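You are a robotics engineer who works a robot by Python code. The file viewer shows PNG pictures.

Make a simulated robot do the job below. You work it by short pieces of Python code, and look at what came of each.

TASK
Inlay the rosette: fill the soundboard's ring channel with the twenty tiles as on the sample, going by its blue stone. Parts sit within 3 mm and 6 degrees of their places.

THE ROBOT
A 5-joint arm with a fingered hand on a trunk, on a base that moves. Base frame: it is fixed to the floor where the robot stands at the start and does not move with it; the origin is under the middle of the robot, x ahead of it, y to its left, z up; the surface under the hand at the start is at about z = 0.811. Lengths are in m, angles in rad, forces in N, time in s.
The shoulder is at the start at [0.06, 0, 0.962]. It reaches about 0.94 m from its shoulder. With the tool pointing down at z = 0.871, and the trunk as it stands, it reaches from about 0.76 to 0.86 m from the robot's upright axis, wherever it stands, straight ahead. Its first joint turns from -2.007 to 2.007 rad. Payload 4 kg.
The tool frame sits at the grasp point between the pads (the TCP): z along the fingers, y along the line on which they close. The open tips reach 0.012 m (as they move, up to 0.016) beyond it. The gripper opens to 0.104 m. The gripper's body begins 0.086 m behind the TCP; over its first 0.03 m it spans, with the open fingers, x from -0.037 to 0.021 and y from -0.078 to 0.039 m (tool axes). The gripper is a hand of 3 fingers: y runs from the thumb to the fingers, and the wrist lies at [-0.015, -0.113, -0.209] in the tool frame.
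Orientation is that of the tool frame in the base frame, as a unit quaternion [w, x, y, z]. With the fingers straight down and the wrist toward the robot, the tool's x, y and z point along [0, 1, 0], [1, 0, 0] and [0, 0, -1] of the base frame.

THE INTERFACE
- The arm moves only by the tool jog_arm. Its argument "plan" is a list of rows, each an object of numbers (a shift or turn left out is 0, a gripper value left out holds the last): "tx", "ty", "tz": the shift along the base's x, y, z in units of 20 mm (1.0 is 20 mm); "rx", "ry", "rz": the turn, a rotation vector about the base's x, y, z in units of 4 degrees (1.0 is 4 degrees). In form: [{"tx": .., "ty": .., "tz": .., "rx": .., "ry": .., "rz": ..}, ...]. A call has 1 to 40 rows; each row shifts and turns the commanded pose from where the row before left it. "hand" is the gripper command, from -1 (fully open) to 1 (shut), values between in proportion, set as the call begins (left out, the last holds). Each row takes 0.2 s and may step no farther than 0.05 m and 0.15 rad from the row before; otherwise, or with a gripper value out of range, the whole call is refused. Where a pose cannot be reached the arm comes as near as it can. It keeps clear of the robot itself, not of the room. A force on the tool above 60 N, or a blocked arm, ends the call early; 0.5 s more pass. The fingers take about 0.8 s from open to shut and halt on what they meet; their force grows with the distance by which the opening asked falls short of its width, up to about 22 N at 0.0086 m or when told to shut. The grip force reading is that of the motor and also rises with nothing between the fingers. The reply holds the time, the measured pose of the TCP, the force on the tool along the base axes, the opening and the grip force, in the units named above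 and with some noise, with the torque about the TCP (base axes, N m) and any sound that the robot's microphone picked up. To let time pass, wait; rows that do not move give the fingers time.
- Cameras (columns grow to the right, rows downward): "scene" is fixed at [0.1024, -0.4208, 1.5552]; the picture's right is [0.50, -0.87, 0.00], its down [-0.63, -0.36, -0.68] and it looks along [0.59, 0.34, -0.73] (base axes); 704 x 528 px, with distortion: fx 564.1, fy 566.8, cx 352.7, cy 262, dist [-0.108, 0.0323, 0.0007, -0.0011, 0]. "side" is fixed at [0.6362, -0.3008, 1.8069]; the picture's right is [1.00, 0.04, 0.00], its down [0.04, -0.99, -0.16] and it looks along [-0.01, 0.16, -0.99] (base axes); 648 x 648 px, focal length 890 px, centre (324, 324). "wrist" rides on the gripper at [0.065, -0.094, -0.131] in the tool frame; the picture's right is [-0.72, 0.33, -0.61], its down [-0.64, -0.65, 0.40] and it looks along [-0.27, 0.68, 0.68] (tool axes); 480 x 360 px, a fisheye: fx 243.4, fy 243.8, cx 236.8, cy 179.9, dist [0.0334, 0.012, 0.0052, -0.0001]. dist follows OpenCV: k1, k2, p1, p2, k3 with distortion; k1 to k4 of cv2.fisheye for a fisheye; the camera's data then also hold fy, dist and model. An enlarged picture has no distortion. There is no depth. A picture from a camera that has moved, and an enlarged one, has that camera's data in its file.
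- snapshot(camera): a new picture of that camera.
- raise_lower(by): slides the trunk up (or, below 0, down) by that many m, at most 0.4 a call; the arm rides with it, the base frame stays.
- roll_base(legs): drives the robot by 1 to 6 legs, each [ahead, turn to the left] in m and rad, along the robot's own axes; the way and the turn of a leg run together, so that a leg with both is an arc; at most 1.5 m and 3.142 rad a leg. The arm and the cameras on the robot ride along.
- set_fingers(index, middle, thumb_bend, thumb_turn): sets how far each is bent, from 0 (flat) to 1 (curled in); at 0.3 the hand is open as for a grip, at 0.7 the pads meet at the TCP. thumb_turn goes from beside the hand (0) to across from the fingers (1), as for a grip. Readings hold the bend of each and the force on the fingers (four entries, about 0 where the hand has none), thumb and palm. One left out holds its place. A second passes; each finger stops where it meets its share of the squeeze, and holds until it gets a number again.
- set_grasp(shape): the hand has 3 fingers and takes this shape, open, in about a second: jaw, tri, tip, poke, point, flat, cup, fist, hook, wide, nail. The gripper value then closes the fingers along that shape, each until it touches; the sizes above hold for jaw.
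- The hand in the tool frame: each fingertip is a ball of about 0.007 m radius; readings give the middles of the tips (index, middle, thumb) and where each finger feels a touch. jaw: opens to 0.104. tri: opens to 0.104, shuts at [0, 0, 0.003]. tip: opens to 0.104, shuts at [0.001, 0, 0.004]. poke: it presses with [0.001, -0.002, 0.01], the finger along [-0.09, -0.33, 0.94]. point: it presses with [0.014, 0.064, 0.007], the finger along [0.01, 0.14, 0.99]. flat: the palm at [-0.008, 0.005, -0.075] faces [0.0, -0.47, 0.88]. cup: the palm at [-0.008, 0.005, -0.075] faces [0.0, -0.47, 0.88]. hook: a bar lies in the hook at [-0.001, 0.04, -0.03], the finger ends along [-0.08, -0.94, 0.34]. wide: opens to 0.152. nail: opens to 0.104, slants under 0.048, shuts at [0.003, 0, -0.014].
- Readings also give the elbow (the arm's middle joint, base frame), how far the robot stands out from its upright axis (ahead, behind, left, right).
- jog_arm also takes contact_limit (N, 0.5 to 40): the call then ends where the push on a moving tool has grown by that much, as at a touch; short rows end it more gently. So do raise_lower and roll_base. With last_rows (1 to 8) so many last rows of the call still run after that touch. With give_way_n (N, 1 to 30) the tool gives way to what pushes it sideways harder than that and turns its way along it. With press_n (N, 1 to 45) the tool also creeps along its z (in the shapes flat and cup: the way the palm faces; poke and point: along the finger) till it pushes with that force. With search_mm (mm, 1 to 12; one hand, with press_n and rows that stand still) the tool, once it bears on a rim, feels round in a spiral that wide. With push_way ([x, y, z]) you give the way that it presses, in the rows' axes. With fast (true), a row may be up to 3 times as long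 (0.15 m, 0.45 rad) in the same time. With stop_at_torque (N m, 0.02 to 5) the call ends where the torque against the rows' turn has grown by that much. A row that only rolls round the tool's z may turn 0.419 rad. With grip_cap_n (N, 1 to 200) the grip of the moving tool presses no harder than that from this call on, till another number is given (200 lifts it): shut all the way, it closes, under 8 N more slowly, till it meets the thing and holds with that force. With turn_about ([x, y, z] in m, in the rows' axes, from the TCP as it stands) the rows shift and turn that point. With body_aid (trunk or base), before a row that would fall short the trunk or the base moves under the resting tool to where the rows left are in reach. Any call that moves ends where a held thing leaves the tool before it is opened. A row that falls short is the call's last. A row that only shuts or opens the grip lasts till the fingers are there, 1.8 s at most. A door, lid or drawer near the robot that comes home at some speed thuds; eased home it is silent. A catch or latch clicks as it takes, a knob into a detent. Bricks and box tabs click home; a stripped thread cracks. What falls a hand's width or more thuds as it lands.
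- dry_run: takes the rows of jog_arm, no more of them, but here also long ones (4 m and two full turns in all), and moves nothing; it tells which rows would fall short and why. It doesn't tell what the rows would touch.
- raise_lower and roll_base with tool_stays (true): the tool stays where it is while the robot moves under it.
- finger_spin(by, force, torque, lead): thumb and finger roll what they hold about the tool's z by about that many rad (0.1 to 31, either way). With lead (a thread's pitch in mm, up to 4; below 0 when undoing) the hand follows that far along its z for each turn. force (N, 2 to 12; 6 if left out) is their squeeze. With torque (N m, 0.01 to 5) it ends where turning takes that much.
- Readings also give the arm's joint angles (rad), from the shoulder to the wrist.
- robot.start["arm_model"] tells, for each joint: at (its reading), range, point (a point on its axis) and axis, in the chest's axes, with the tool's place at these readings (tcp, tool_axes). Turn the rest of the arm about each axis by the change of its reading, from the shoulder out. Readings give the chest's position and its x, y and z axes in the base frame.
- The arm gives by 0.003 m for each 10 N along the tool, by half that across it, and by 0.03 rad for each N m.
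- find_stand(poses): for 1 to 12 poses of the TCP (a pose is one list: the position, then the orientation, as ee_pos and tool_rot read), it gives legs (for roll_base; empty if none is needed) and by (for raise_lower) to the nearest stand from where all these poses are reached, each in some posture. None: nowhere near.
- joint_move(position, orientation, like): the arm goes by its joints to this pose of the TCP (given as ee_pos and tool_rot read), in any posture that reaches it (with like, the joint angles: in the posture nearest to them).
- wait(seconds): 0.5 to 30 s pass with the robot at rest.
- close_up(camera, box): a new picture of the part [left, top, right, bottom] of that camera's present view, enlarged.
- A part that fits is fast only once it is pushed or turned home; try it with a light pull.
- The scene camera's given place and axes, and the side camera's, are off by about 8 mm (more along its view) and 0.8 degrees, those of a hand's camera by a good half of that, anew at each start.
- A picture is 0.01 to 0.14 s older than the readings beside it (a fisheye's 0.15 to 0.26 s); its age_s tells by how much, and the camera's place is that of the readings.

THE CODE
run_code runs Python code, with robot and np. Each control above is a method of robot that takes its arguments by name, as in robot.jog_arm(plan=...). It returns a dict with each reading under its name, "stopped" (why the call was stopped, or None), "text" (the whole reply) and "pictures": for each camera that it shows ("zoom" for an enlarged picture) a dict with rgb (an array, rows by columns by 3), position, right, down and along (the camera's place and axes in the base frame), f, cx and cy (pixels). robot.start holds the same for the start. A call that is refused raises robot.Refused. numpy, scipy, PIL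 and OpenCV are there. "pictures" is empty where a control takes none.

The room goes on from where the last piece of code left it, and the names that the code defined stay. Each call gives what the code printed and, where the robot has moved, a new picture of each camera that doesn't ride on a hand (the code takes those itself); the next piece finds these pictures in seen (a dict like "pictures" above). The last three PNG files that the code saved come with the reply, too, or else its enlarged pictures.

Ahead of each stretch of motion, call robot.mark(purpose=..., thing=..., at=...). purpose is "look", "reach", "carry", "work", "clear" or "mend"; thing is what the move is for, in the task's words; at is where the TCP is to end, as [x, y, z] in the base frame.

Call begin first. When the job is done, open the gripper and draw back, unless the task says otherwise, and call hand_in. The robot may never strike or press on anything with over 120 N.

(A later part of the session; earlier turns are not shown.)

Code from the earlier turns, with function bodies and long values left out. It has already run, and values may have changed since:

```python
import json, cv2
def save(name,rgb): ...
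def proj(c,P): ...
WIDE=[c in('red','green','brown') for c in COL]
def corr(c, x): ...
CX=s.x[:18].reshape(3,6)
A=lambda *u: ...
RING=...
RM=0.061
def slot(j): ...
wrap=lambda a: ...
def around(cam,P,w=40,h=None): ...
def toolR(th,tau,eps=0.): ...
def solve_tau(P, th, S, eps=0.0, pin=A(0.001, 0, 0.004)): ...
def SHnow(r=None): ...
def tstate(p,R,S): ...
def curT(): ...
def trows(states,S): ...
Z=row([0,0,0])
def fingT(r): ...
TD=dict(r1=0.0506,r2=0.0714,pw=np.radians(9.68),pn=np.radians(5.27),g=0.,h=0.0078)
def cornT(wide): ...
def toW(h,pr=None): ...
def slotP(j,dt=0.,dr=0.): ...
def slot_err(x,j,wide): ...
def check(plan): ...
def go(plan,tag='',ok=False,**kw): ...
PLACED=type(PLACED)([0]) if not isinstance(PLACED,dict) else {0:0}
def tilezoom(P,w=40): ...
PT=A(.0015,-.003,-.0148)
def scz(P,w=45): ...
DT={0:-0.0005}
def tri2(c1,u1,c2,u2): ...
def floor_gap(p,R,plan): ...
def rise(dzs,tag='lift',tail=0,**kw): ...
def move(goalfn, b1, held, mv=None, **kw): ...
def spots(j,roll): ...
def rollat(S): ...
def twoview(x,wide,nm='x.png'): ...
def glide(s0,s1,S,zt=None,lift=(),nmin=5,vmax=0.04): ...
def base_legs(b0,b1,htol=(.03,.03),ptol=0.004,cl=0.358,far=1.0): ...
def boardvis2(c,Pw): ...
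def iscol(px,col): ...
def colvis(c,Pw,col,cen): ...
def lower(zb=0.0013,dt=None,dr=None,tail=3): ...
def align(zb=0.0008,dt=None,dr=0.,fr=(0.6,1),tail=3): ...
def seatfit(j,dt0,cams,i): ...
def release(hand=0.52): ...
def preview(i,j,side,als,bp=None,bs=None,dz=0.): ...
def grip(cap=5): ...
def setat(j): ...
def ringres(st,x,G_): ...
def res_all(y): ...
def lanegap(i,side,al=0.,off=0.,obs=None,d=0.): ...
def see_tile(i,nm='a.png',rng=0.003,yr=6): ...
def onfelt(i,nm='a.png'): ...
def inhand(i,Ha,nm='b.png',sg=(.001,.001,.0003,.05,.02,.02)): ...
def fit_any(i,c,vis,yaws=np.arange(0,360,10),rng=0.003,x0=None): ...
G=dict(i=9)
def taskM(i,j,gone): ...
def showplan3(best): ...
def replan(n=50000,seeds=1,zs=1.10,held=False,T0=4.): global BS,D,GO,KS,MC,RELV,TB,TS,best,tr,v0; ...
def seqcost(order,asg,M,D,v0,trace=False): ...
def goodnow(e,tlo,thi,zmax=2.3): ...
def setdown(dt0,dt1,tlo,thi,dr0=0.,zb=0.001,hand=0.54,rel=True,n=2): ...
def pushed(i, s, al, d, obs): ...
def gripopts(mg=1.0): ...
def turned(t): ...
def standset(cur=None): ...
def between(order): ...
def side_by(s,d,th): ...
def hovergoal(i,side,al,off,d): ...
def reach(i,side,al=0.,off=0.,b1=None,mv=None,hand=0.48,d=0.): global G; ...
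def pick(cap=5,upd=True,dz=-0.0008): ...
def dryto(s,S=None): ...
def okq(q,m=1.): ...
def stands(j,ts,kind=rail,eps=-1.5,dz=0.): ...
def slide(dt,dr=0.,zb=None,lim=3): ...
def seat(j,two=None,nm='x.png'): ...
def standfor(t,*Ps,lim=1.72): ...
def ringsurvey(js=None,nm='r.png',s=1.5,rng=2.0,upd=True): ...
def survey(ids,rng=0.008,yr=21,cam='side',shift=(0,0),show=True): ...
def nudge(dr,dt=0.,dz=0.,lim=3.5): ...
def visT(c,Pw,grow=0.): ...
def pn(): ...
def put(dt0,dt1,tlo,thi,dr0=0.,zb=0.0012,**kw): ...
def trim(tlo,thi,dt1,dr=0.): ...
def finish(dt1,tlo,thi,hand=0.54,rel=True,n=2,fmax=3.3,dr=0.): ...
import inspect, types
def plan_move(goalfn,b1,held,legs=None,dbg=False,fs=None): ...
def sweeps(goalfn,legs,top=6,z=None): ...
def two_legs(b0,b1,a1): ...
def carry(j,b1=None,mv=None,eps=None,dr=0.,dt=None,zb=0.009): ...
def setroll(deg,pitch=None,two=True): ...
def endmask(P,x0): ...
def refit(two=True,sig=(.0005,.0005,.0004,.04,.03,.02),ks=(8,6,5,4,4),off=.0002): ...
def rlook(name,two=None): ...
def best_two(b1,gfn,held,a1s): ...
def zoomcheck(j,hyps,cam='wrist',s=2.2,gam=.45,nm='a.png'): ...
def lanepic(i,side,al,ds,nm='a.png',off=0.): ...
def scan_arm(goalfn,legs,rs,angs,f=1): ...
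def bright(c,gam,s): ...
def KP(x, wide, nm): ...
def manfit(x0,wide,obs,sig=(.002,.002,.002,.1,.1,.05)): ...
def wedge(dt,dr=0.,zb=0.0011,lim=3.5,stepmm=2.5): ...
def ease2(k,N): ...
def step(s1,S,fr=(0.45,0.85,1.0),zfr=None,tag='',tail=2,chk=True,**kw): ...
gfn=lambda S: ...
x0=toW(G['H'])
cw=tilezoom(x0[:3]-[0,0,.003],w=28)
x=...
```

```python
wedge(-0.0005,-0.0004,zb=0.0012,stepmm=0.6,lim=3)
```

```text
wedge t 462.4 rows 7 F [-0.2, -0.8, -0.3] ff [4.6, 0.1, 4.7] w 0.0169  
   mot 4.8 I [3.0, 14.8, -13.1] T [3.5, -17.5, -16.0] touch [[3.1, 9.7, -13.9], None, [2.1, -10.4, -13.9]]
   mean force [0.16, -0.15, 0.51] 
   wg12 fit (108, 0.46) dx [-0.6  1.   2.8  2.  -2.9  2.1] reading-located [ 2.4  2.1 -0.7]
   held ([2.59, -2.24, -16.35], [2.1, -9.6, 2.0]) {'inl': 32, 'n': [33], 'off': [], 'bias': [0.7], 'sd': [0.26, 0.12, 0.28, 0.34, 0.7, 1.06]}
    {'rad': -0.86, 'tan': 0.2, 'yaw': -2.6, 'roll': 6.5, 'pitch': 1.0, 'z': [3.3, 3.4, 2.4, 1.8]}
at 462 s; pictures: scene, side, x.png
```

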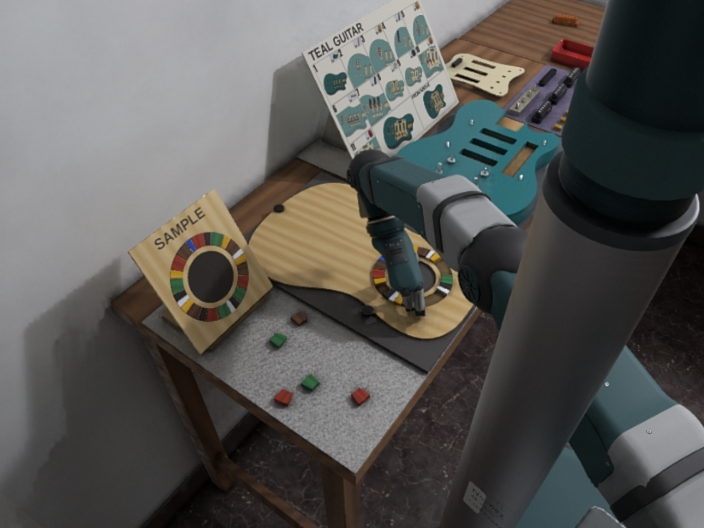

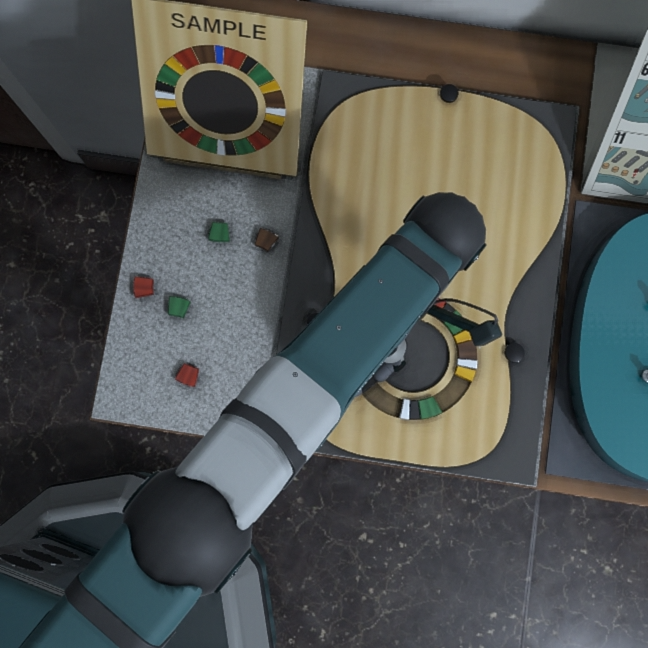

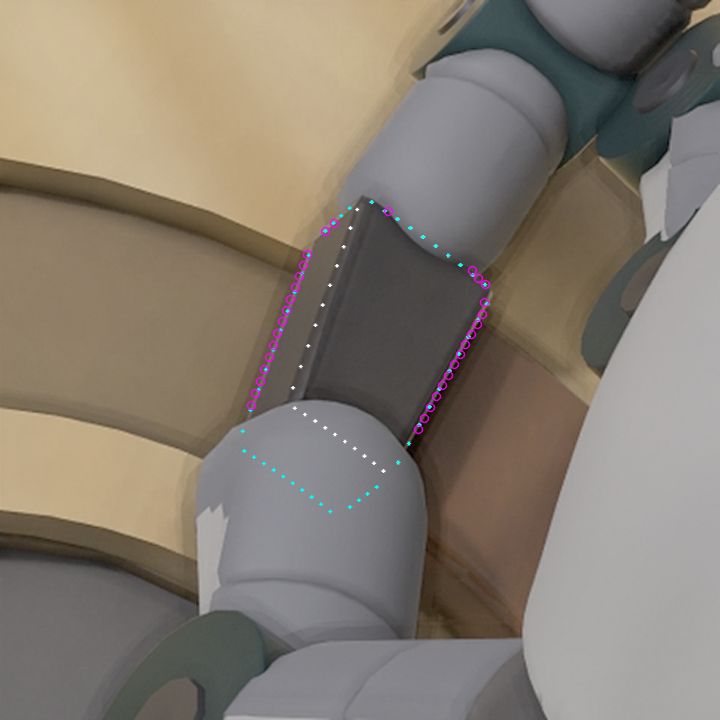

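```python
align(zb=0.0013,dt=0.0005,dr=-0.00015,fr=(.5,1))
```

```text
step [-0.3  -0.93 -0.78] [4.24 0.95]
align t 463.5 rows 5 F [-0.1, -0.2, 0.8] ff [4.5, 0.0, 4.7] w 0.0169  
   mot 5.1 I [3.0, 14.8, -13.1] T [3.5, -17.5, -16.0] touch [[3.0, 10.4, -13.6], None, [2.5, -11.7, -13.8]]
   mean force [-0.17, 0.03, -0.33]
   al12 fit (110, 0.4) dx [ 1.2  0.   2.7  3.2 -1.4  1.9] reading-located [ 3.5  2.3 -1.1]
   held ([2.59, -2.23, -16.37], [2.3, -9.4, 2.1]) {'inl': 33, 'n': [34], 'off': [], 'bias': [0.7], 'sd': [0.26, 0.13, 0.28, 0.35, 0.7, 1.05]}
    {'rad': 0.26, 'tan': 0.26, 'yaw': -0.0, 'roll': 3.9, 'pitch': 1.2, 'z': [1.7, 2.0, 1.4, 0.8]}
at 464 s; pictures: scene, side, x.png
```

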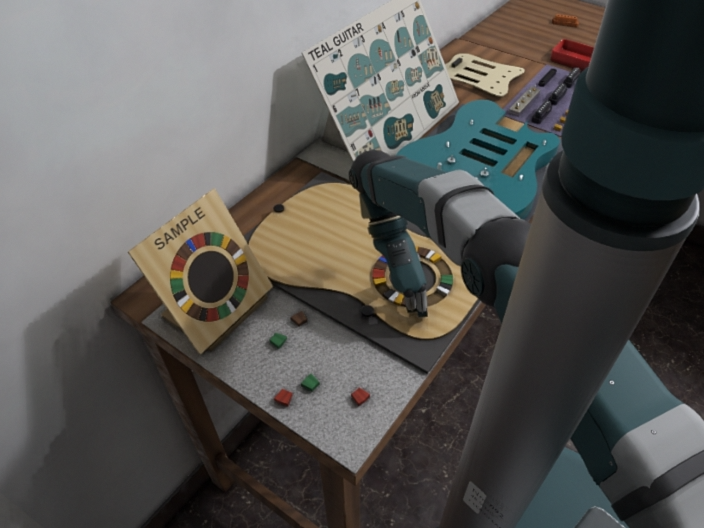

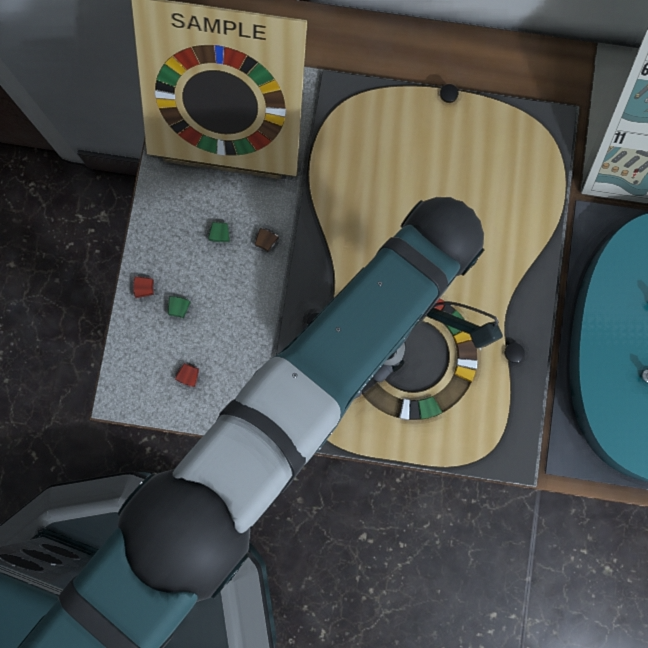

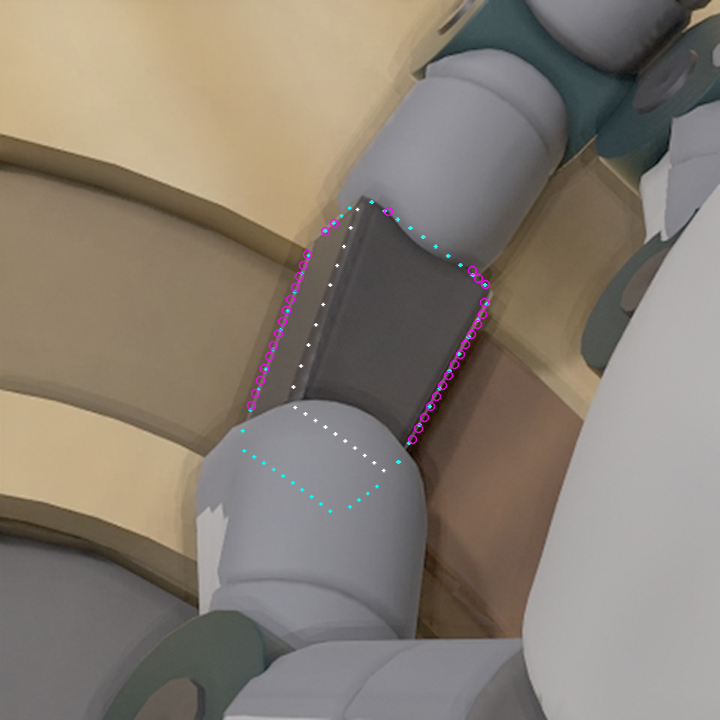

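```python
release(0.54)
```

```text
open t 464.9 rows 3 F [-0.4, -0.1, -0.1] ff [0.0, 0.1, 0.0] w 0.0249  
   mot 0.0 I [2.1, 19.7, -13.8] T [2.8, -20.3, -14.5] touch -
   open12 fit (112, 0.43) dx [ 0.9 -0.3  2.9  3.3 -1.4  1.8] reading-located [ 3.6  2.2 -1.1]
   seated? {'rad': -0.1, 'tan': 5.57, 'yaw': -4.9, 'roll': 11.9, 'pitch': -8.4, 'z': [2.3, -1.1, -3.0, -0.4]} {'inl': 24, 'n': [25], 'off': [], 'bias': [1.1], 'sd': [0.91, 0.33, 1.45, 1.38, 2.44, 4.21]}
at 465 s; pictures: scene, side, x.png
```

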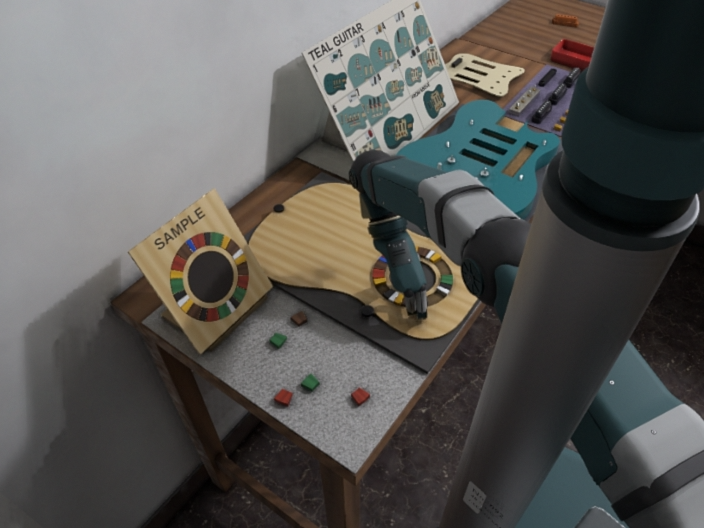

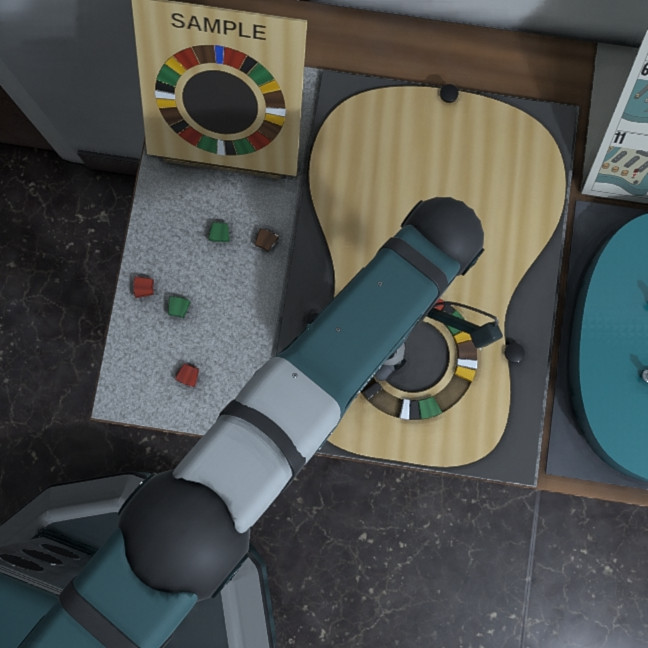

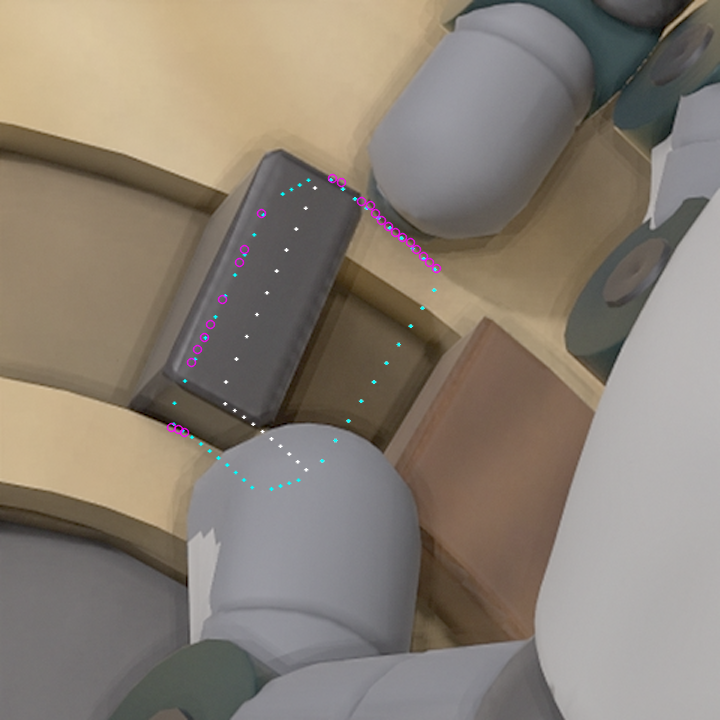

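```python
del PLACED[12]; DT.pop(12,None)
P=np.r_[slotP(12,0.010)[:2],RING['z']+.003]
cw=tilezoom(P,w=32); save('a.png',bright(cw,.65,2.4))
cs=corr(around('side',P,54),CX[0]); u=(proj(cs,P)[0]*4).astype(int); U1=u-400; save('b.png',bright(cs,.6,4)[u[1]-400:u[1]+400,u[0]-400:u[0]+400])
cn=scz(P); u=(proj(cn,P)[0]*3).astype(int); U2=u-400; save('c.png',bright(cn,.6,3)[u[1]-400:u[1]+400,u[0]-400:u[0]+400])
```

```text
at 465 s; pictures: a.png, b.png, c.png
```

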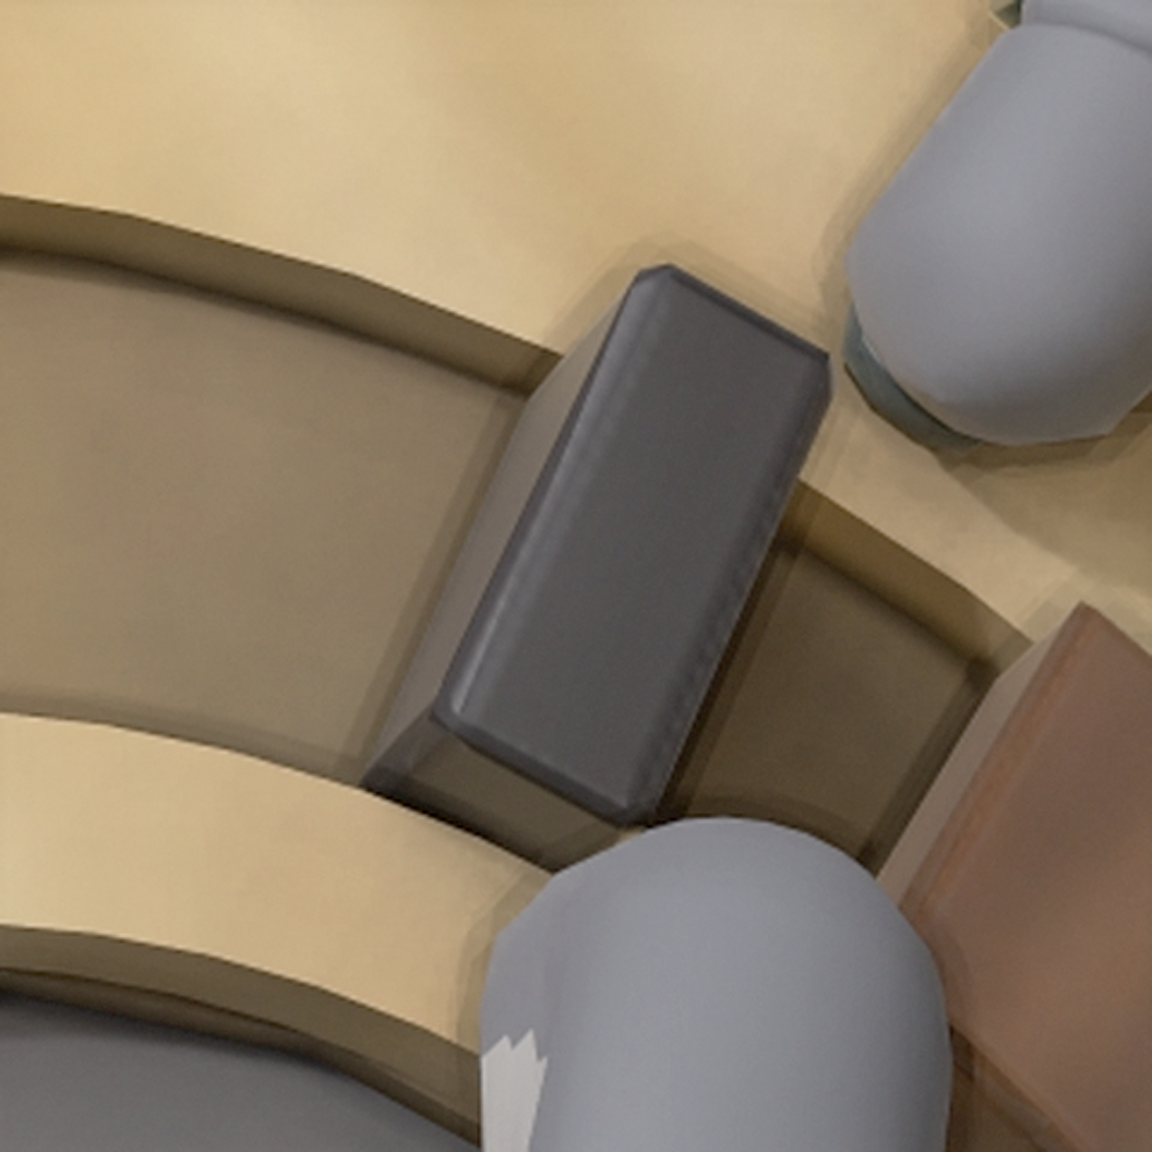

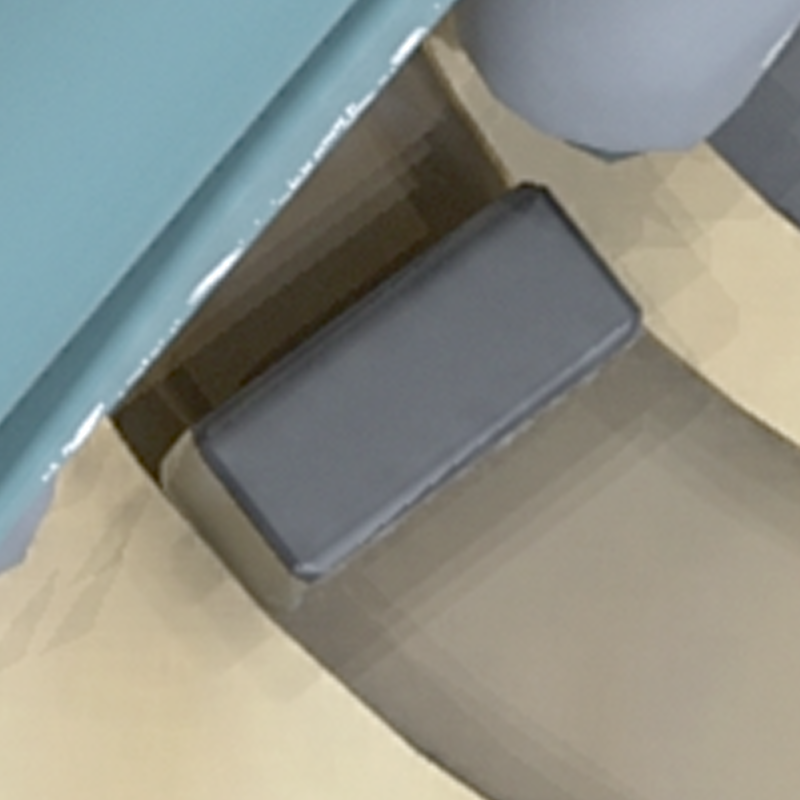

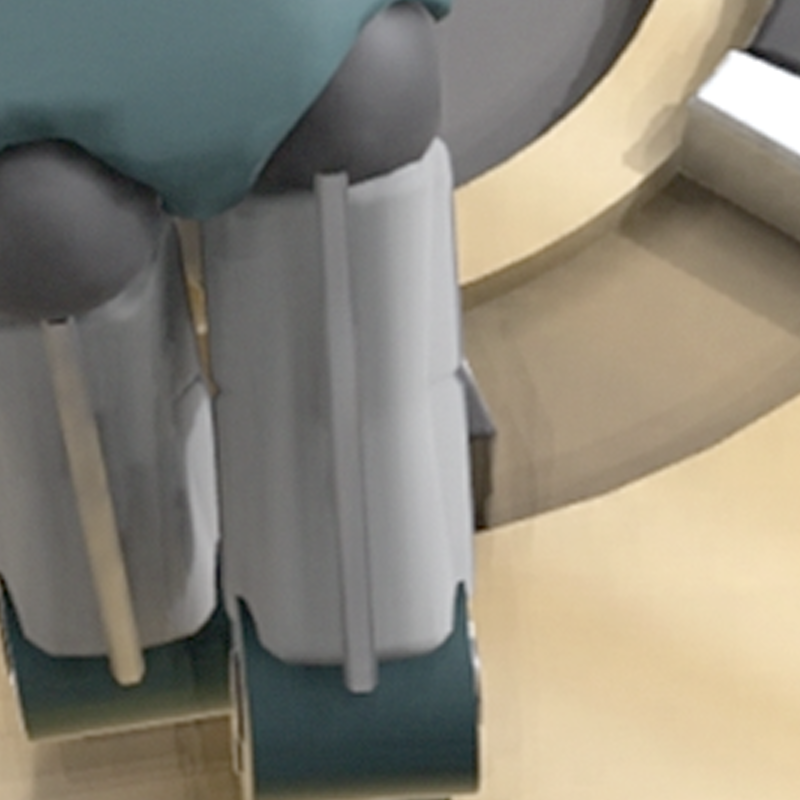

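```python
def polar(P): d=P[:2]-[RING['x'],RING['y']]; return np.round([np.hypot(*d)*1000,wrap(np.arctan2(d[1],d[0])-slot(12)[2])*RM*1000,(P[2]-RING['z'])*1000],2)
CR={}
for nm,uw,us in (('oCCW',(647,255),(307,588)),('oCW',(843,362),(188,434)),('iCW',(641,838),(532,177)),('iCCW',(422,715),(648,324))):
    o=tri2(cw,(A(*uw)+.5)/2.4-.5,cs,(A(*us)+U1+.5)/4-.5); X=np.asarray(o[0] if isinstance(o,tuple) else o); CR[nm]=X; print(nm,X.round(4),polar(X),o[1:] if isinstance(o,tuple) else '')
for a_,b_ in (('oCW','iCW'),('oCCW','iCCW')):
    d=CR[a_]-CR[b_]; m=(CR[a_]+CR[b_])/2; ang=np.arctan2(d[1],d[0]); n_=A(-np.sin(ang),np.cos(ang)); print(a_,'len',np.linalg.norm(d)*1000,'dir rel slot12',np.degrees(wrap(ang-slot(12)[2])),'offset from ring centre',(m[:2]-[RING['x'],RING['y']])@n_*1000)
```

```text
oCCW [ 0.6797 -0.2214  0.8276] [70.69 13.06  9.63] (np.float64(0.00017516980436130608),)
oCW [ 0.674  -0.2146  0.8277] [70.23  5.44  9.77] (np.float64(7.365744227711057e-05),)
iCW [ 0.6896 -0.2014  0.8231] [49.82  5.18  5.15] (np.float64(0.00020449890230732272),)
iCCW [ 0.6953 -0.2083  0.8232] [50.52 16.    5.31] (np.float64(7.052570778132172e-05),)
oCW len 20.927950310620048 dir rel slot12 5.6919098818135625 offset from ring centre -0.7155775902074879
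oCCW len 20.824349856924314 dir rel slot12 5.413897812559366 offset from ring centre 8.436863428909865
at 465 s; pictures: none, as the robot has not moved
```

```python
FLOORZ=[0.830]
exec(inspect.getsource(floor_gap).replace("0.823","FLOORZ[0]"))
preview(3,11,1,(-3,0,3))
p,R=curT(); robot.mark(purpose='clear',thing='black tile',at=(p+[0,0,.033]).round(3).tolist())
rise((0.005,0.010,0.011,0.007),'clear',tail=0)
reach(3,1,al=0,hand=0.48)
```

```text
al -3 tau  -1.2 ok [-1.52, 0.54, 2.36, -0.42, -0.03, 0.34] tau  -0.4 ok [-1.13, 0.64, 2.04, -0.2, -0.01, 0.43] {}
al 0 tau  -3.4 ok [-1.52, 0.54, 2.35, -0.42, -0.09, 0.34] tau  -2.6 ok [-1.14, 0.64, 2.03, -0.2, -0.07, 0.43] {}
al 3 tau  -5.6 ok [-1.52, 0.54, 2.35, -0.43, -0.15, 0.34] tau  -4.9 ok [-1.14, 0.64, 2.03, -0.2, -0.13, 0.43] {}
clear t 466.1 rows 4 F [0.5, -0.4, -0.3] ff [0.0, 0.0, 0.1] w 0.0249  
   travel rows 23 gap 0.133 floor 0.006
travel t 471.2 rows 25 F [-0.6, -0.5, 0.2] ff [0.1, 0.0, 0.0] w 0.0274  
   hover3 fit (156, 0.39) dx [-2.5 -1.8  1.7 -0.  -2.4 -0.1] reading-located [ 0.6 -1.5 -0.7]
   tile 3 moved [-0.03 -0.46] -0.4 [44, 44] [45]
   pin err along 2.98 across -0.39 z 17.26 [ 0.39 -0.17]
   tau -3.4 lanes {} ik [-1.52  0.54  2.35 -0.42 -0.09  0.34  0.  ]
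at 471 s; pictures: scene, side, a.png
```

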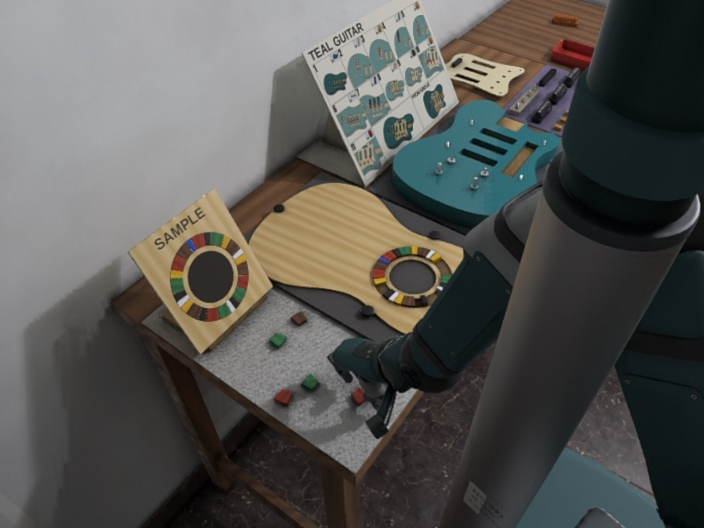

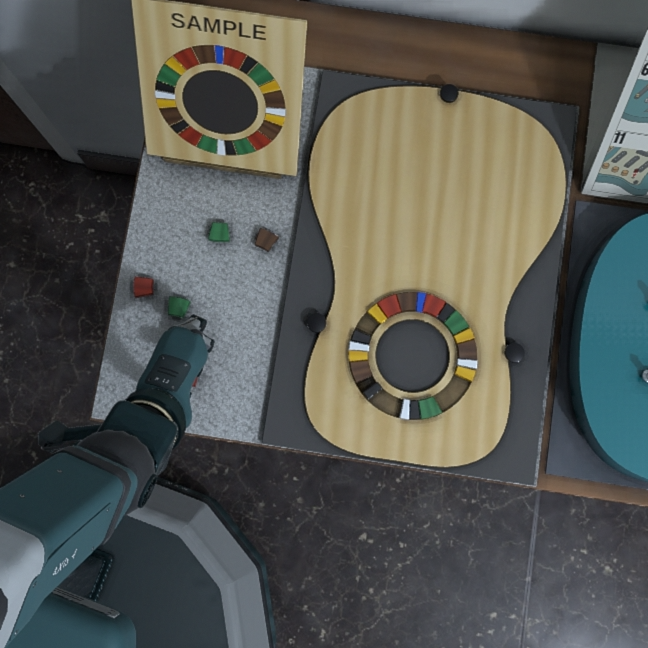

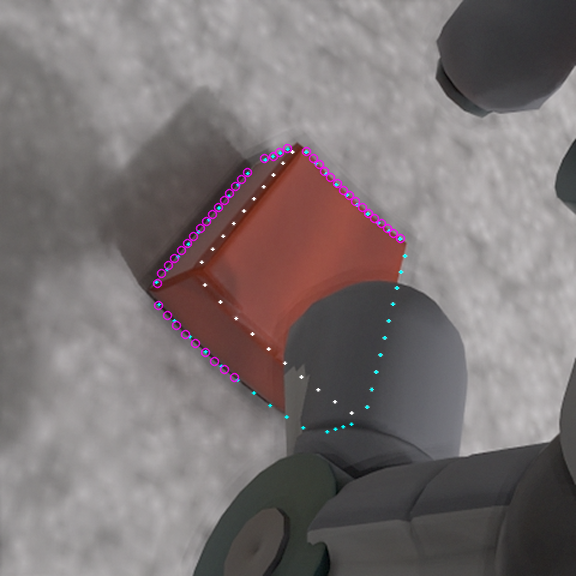

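```python
P=np.r_[slotP(12,0.006)[:2],RING['z']+.003]
cs=corr(around('side',P,54),CX[0]); cn=scz(P); ims=[]
for c,s in ((cs,2.6),(cn,2.2)):
    im=bright(c,.6,s)
    for X in CR.values(): q=(proj(c,X)[0]+.5)*s-.5; cv2.circle(im,(int(q[0]),int(q[1])),4,(255,0,255),1)
    u=(proj(c,P)[0]*s).astype(int); ims.append(im[u[1]-350:u[1]+350,u[0]-350:u[0]+350])
save('c.png',np.hstack(ims))
setat(11); pick()
G['j']=11; G['eps']=np.radians(-1.5); print('roll',rollat(SHnow()))
```

```text
step [ -1.25  -3.22 -17.84] [-0.89  0.15]
down t 472.6 rows 5 F [-0.2, -0.7, -0.4] ff [0.0, 0.1, 0.1] w 0.0274  
press t 473.4 rows 3 F [-1.1, 1.4, 4.9] ff [1.2, 0.0, 2.9] w 0.0279  
   mot 0.1 I [2.1, 21.1, -13.8] T [2.1, -21.8, -15.6] touch [[5.7, 17.0, -7.2], None, [2.2, -21.9, -7.3]]
   down3 fit (122, 0.41) dx [-0.4 -1.9 -0.4  0.  -3.2 -0.3] reading-located [ 0.7 -1.9 -1.7]
   pin err along 1.19 across 0.07 z -1.84 [0.31 0.13]
shut t 474.6 rows 3 F [1.3, -0.2, 4.4] ff [6.6, 0.0, 4.3] w 0.0185  
   mot 5.2 I [3.2, 14.9, -13.7] T [2.9, -18.4, -15.6] touch [[2.4, 9.6, -10.1], None, [1.7, -11.5, -12.8]]
   shut3 fit (128, 0.46) dx [ 0.2 -1.7 -1.   0.9 -2.8 -0.7] reading-located [ 0.5 -1.2 -1.2]
   on felt ([2.12, -2.95, -16.87], [5.1, -2.6, 178.3]) [43, 43] [44]
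lift t 475.9 rows 6 F [0.1, 0.3, -0.3] ff [5.1, 0.1, 5.2] w 0.0162  
   mot 4.4 I [3.5, 15.9, -13.3] T [2.9, -17.2, -14.9] touch [[1.3, 10.6, -11.1], None, [1.9, -11.2, -12.8]]
   lift3 fit (163, 0.41) dx [-0.6 -0.7  1.2  0.4 -2.8  0.4] reading-located [ 0.7 -1.4 -0.1]
   held ([2.55, -2.69, -16.8], [-5.5, 3.8, -179.4]) [45, 45] [45]
roll -0.6133110152414999
at 476 s; pictures: scene, side, c.png, y.png
```

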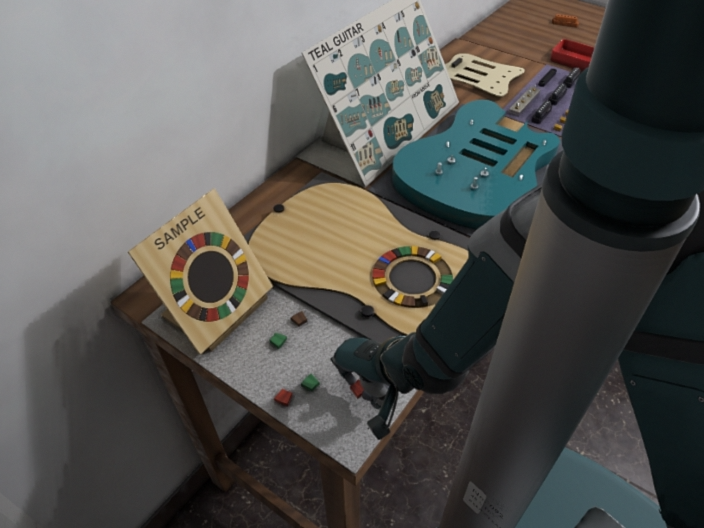

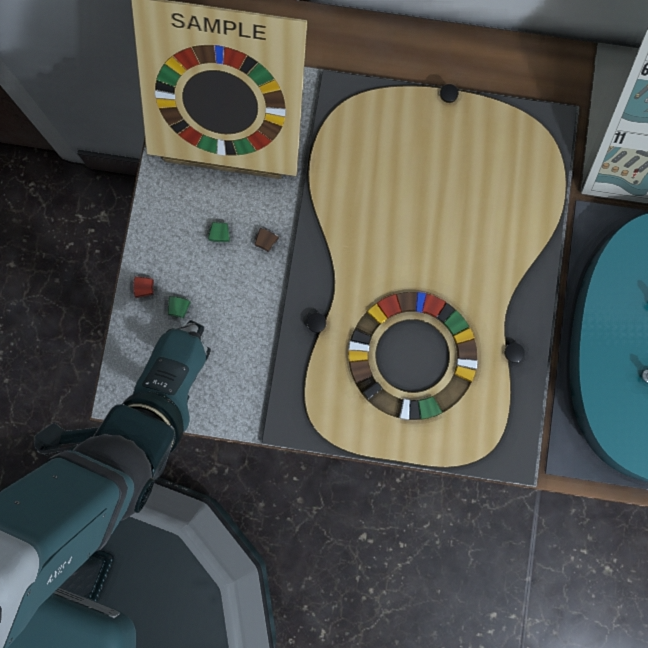

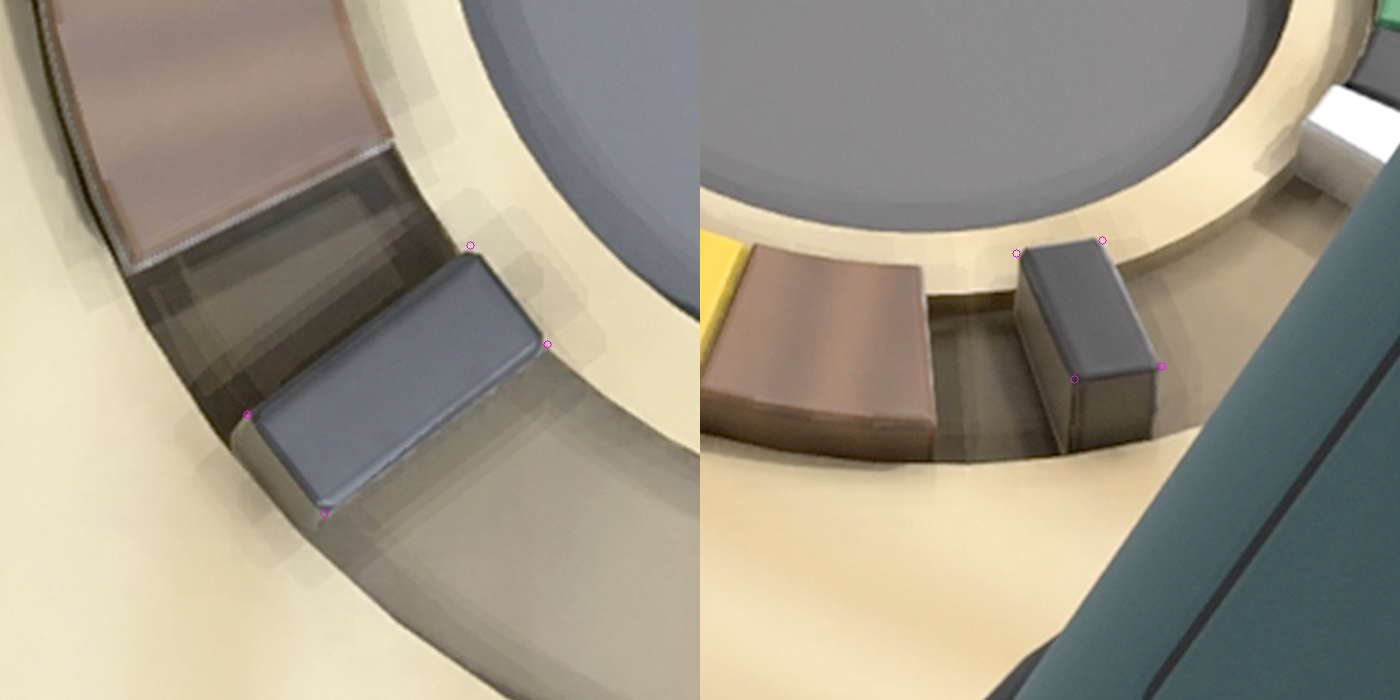

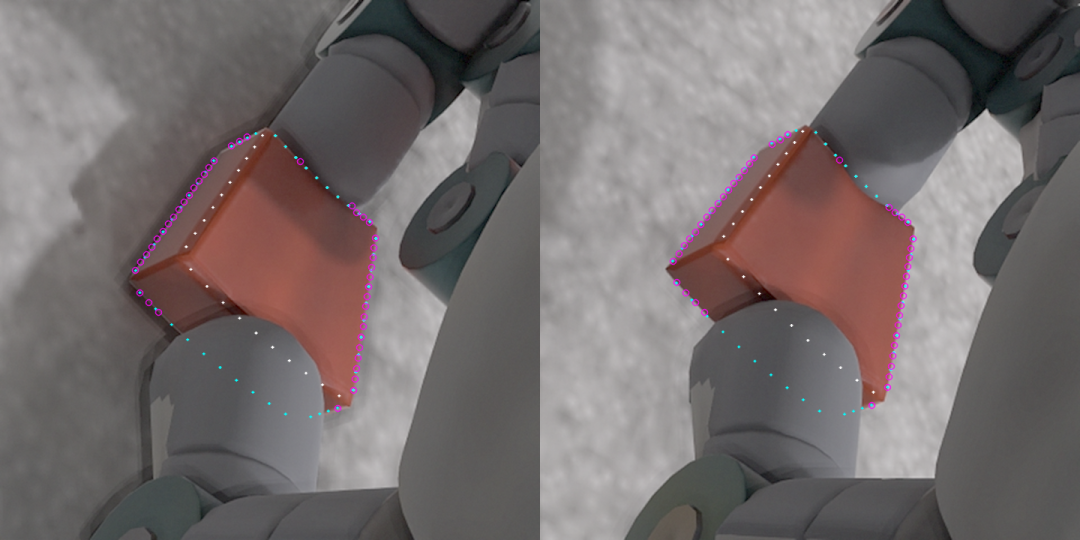

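```python
def pose_goal(S,t,zb):
    H=G['H']; B=cornT(WIDE[G['i']])-[0,0,TD['h']]; th=t[2]+(0 if (H[1][1,0]>0) else np.pi); P=A(t[0],t[1],RING['z']+.007+zb); eps=G['eps']
    for _ in range(6):
        tau,fl=solve_tau(P,th,S,eps,PT); R=toolR(th,tau,eps); Rt=R@H[1]; th+=wrap(t[2]-np.arctan2(Rt[1,0],Rt[0,0]))
        p=P-R@PT; c=p+R@H[0]; cb=c+Rt@[0,0,-TD['h']]; P=P+[t[0]-cb[0],t[1]-cb[1],RING['z']+zb-(c+B@Rt.T)[:,2].min()]
    return tstate(P-R@PT,R,S)
aF=slot(12)[2]+np.radians(5.55); eF=A(np.cos(aF),np.sin(aF)); nF=A(-eF[1],eF[0]); C0=A(RING['x'],RING['y'])
def pushpose(n): a=aF+TD['pw']; return np.r_[C0+RM*A(np.cos(a),np.sin(a))+n*nF,a]     # n: offset of the red tile's near face from the reference plane
def pushstate():
    x=toW(G['H']); K_=[KP(x,True,k) for k in('orb','irb')]; print('   red face at n',[round((k[:2]-C0)@nF*1000,1) for k in K_],'along',[round((k[:2]-C0)@eF*1000,1) for k in K_],'z',[round((k[2]-RING['z'])*1000,1) for k in K_])
robot.mark(purpose='carry',thing='red tile',at=[*pushpose(.012)[:2].round(3).tolist(),0.824]); G['dr']=0.; G['two']=True
r=move(lambda S:pose_goal(S,pushpose(0.0125),0.015),None,True); fingT(r); rlook('hover11'); pushstate()
```

```text
travel rows 8 gap 0.145 floor 0.005
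travel t 478.1 rows 10 F [-1.2, 0.1, 0.0] ff [5.1, 0.1, 4.9] w 0.0162  
   mot 5.1 I [3.5, 15.9, -13.3] T [2.9, -17.2, -14.9] touch [[0.6, 9.9, -11.3], None, [1.4, -11.7, -13.0]]
   hover11 fit (81, 0.26) dx [-2.2 -2.7  0.7  0.3 -2.3  0.5] reading-located [-0.3 -2.5  0.7]
   held ([2.4, -2.57, -16.71], [-6.5, 3.3, -179.4]) {'inl': 54, 'n': [45, 11], 'off': [[0.38, -0.28]], 'bias': [-0.2, -0.7], 'sd': [0.26, 0.1, 0.26, 0.26, 0.6, 0.4]}
    {'rad': 1.17, 'tan': 11.55, 'yaw': -11.5, 'roll': -0.8, 'pitch': -0.6, 'z': [13.9, 13.7, 14.0, 14.2]}
   red face at n [np.float64(11.9), np.float64(12.0)] along [np.float64(69.3), np.float64(48.5)] z [np.float64(14.2), np.float64(14.0)]
at 478 s; pictures: scene, side, x.png
```

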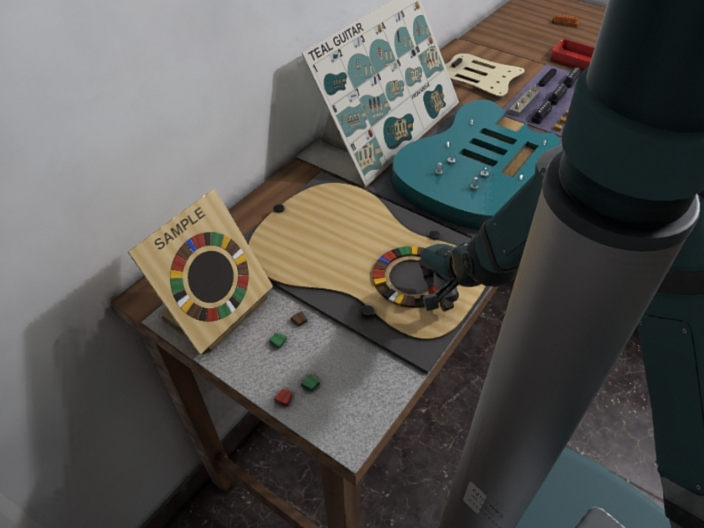

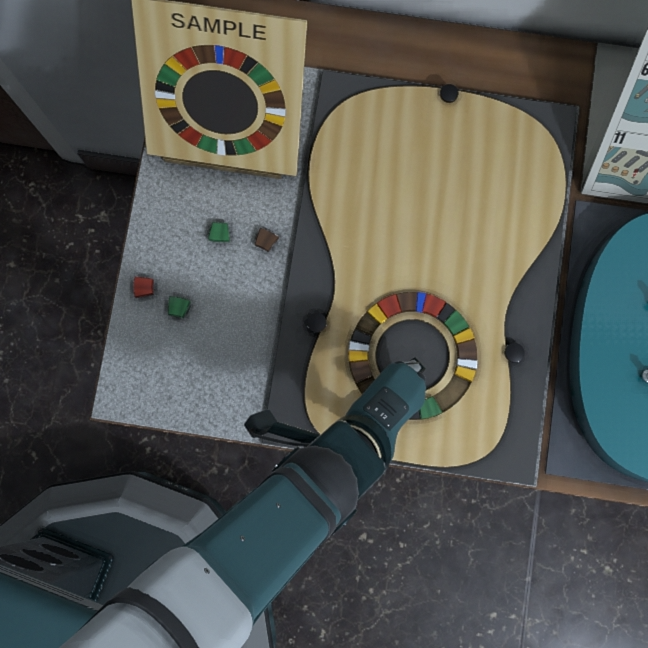

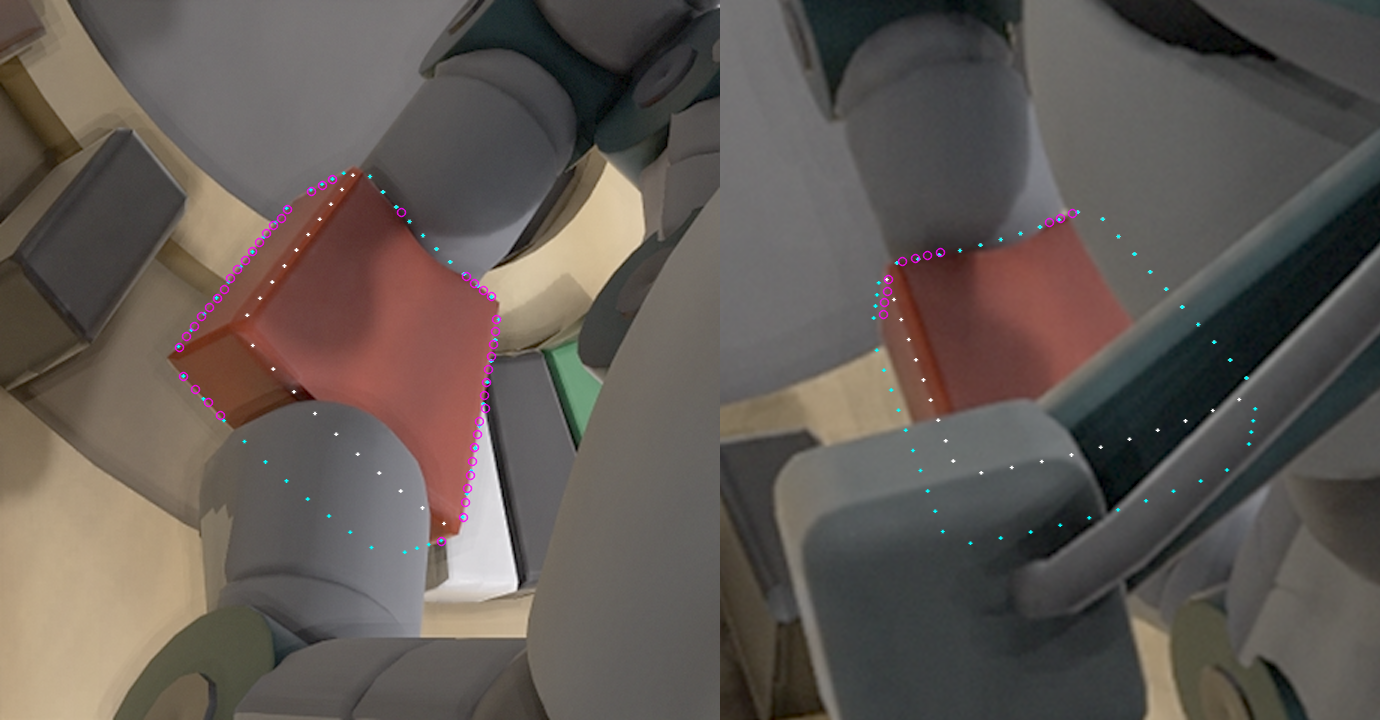

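```python
G['two']=False
robot.mark(purpose='mend',thing='black tile',at=[*pushpose(-.002)[:2].round(3).tolist(),0.818])
S=SHnow(); r=step(pose_goal(S,pushpose(0.0112),0.0053),S,fr=(.4,.8,1),zfr=(.4,.85,1),tag='lower',tail=3,contact_limit=3); fingT(r); rlook('pre11'); pushstate()
```

```text
step [-2.07 -0.74 -8.48] [0.16 0.05]
lower t 479.4 rows 6 F [0.1, 0.3, 0.2] ff [5.0, 0.0, 5.0] w 0.0162  
   mot 5.1 I [3.5, 15.9, -13.3] T [2.9, -17.2, -14.9] touch [[1.0, 10.4, -11.5], None, [1.6, -11.6, -13.1]]
   pre11 fit (71, 0.2) dx [-0.3 -0.4  0.4  0.  -2.1 -0.8] reading-located [ 0.2 -1.8 -0.2]
   held ([2.58, -2.63, -16.73], [-5.1, 4.0, -178.9]) {'inl': 44, 'n': [45], 'off': [], 'bias': [0.3], 'sd': [0.26, 0.11, 0.26, 0.27, 0.67, 0.41]}
    {'rad': 3.26, 'tan': 11.01, 'yaw': -11.3, 'roll': 0.2, 'pitch': -0.9, 'z': [7.8, 7.5, 7.4, 7.7]}
   red face at n [np.float64(12.1), np.float64(12.3)] along [np.float64(71.4), np.float64(50.6)] z [np.float64(7.7), np.float64(7.4)]
at 479 s; pictures: scene, side, x.png
```

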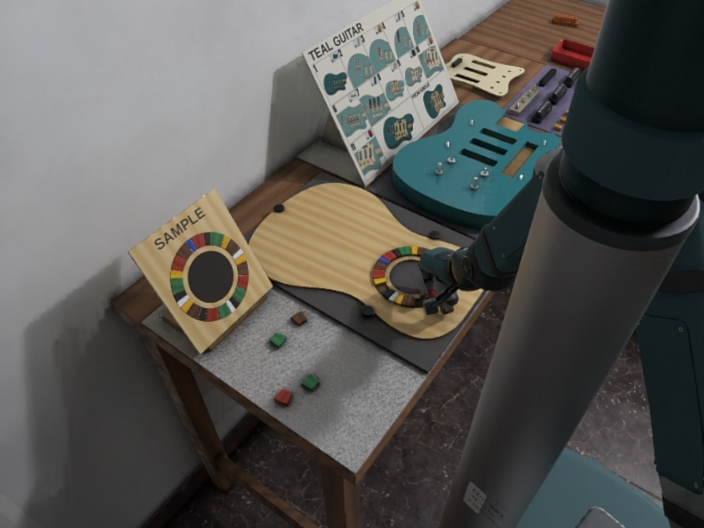

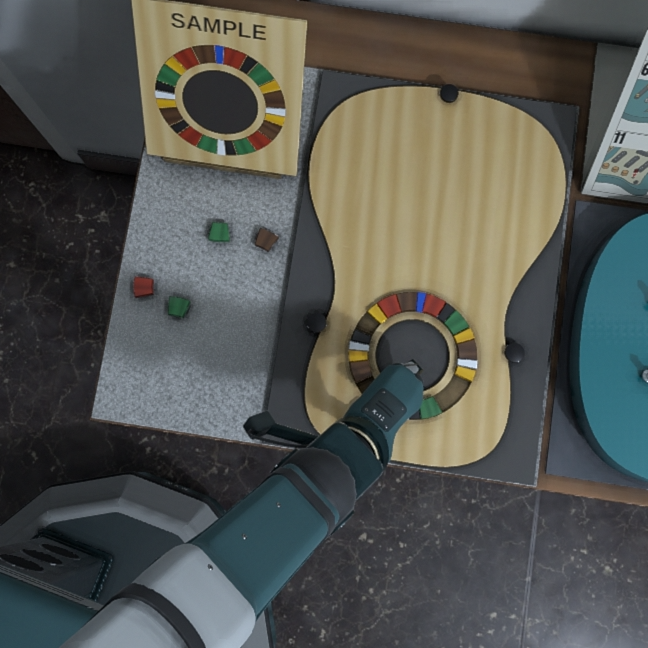

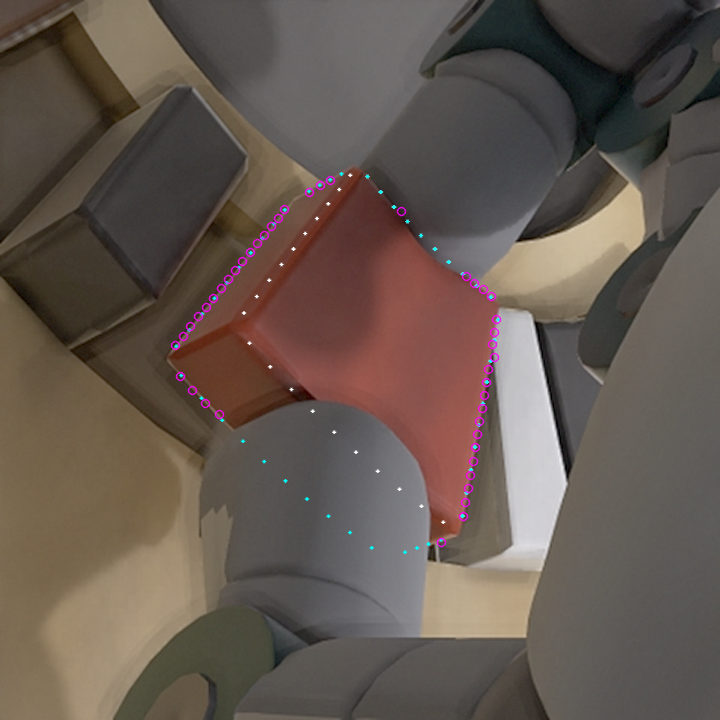

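```python
S=SHnow(); path=[(11.2,6.0),(9.8,5.0),(8.3,5.1)]+[(0.3+11.7*np.sin(np.radians(a)),11.7*np.cos(np.radians(a))-3.4) for a in (34,25,16,6,-4,-13)]
sts=[tstate(*curT(),S)]+[pose_goal(S,pushpose(n/1000),z/1000) for n,z in path]; plan,_=trows(sts,S); check(plan)
r=go(plan+[Z]*3,'roll back',ok=True,contact_limit=3); fingT(r); print(r.get('mean force'),r['stopped']); rlook('push11'); pushstate()
P=np.r_[slotP(12,0.003)[:2],RING['z']+.003]; cw=tilezoom(P,w=40); save('a.png',bright(cw,.65,2))
```

```text
roll back t 482.0 rows 12 F [-0.4, 0.4, 1.0] ff [5.6, 0.0, 5.6] w 0.0169  
   mot 5.0 I [1.7, 15.5, -13.8] T [2.9, -17.2, -14.9] touch [[1.2, 10.1, -11.0], None, [3.1, -10.9, -14.9]]
[-0.12, -0.15, 0.12] None
   push11 fit (46, 0.12) dx [ 0.2  0.1  0.1 -0.3 -1.5 -0.1] reading-located [ 0.  -1.8 -0.9]
   held ([2.42, -2.5, -16.71], [5.2, -3.2, 179.7]) {'inl': 38, 'n': [43], 'off': [], 'bias': [-0.1], 'sd': [0.26, 0.11, 0.26, 0.31, 0.71, 0.42]}
    {'rad': -0.33, 'tan': -2.26, 'yaw': 3.1, 'roll': -0.3, 'pitch': -0.9, 'z': [7.5, 7.2, 7.3, 7.7]}
   red face at n [np.float64(-1.6), np.float64(-2.1)] along [np.float64(71.6), np.float64(50.8)] z [np.float64(7.7), np.float64(7.3)]
at 482 s; pictures: scene, side, x.png, a.png
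```

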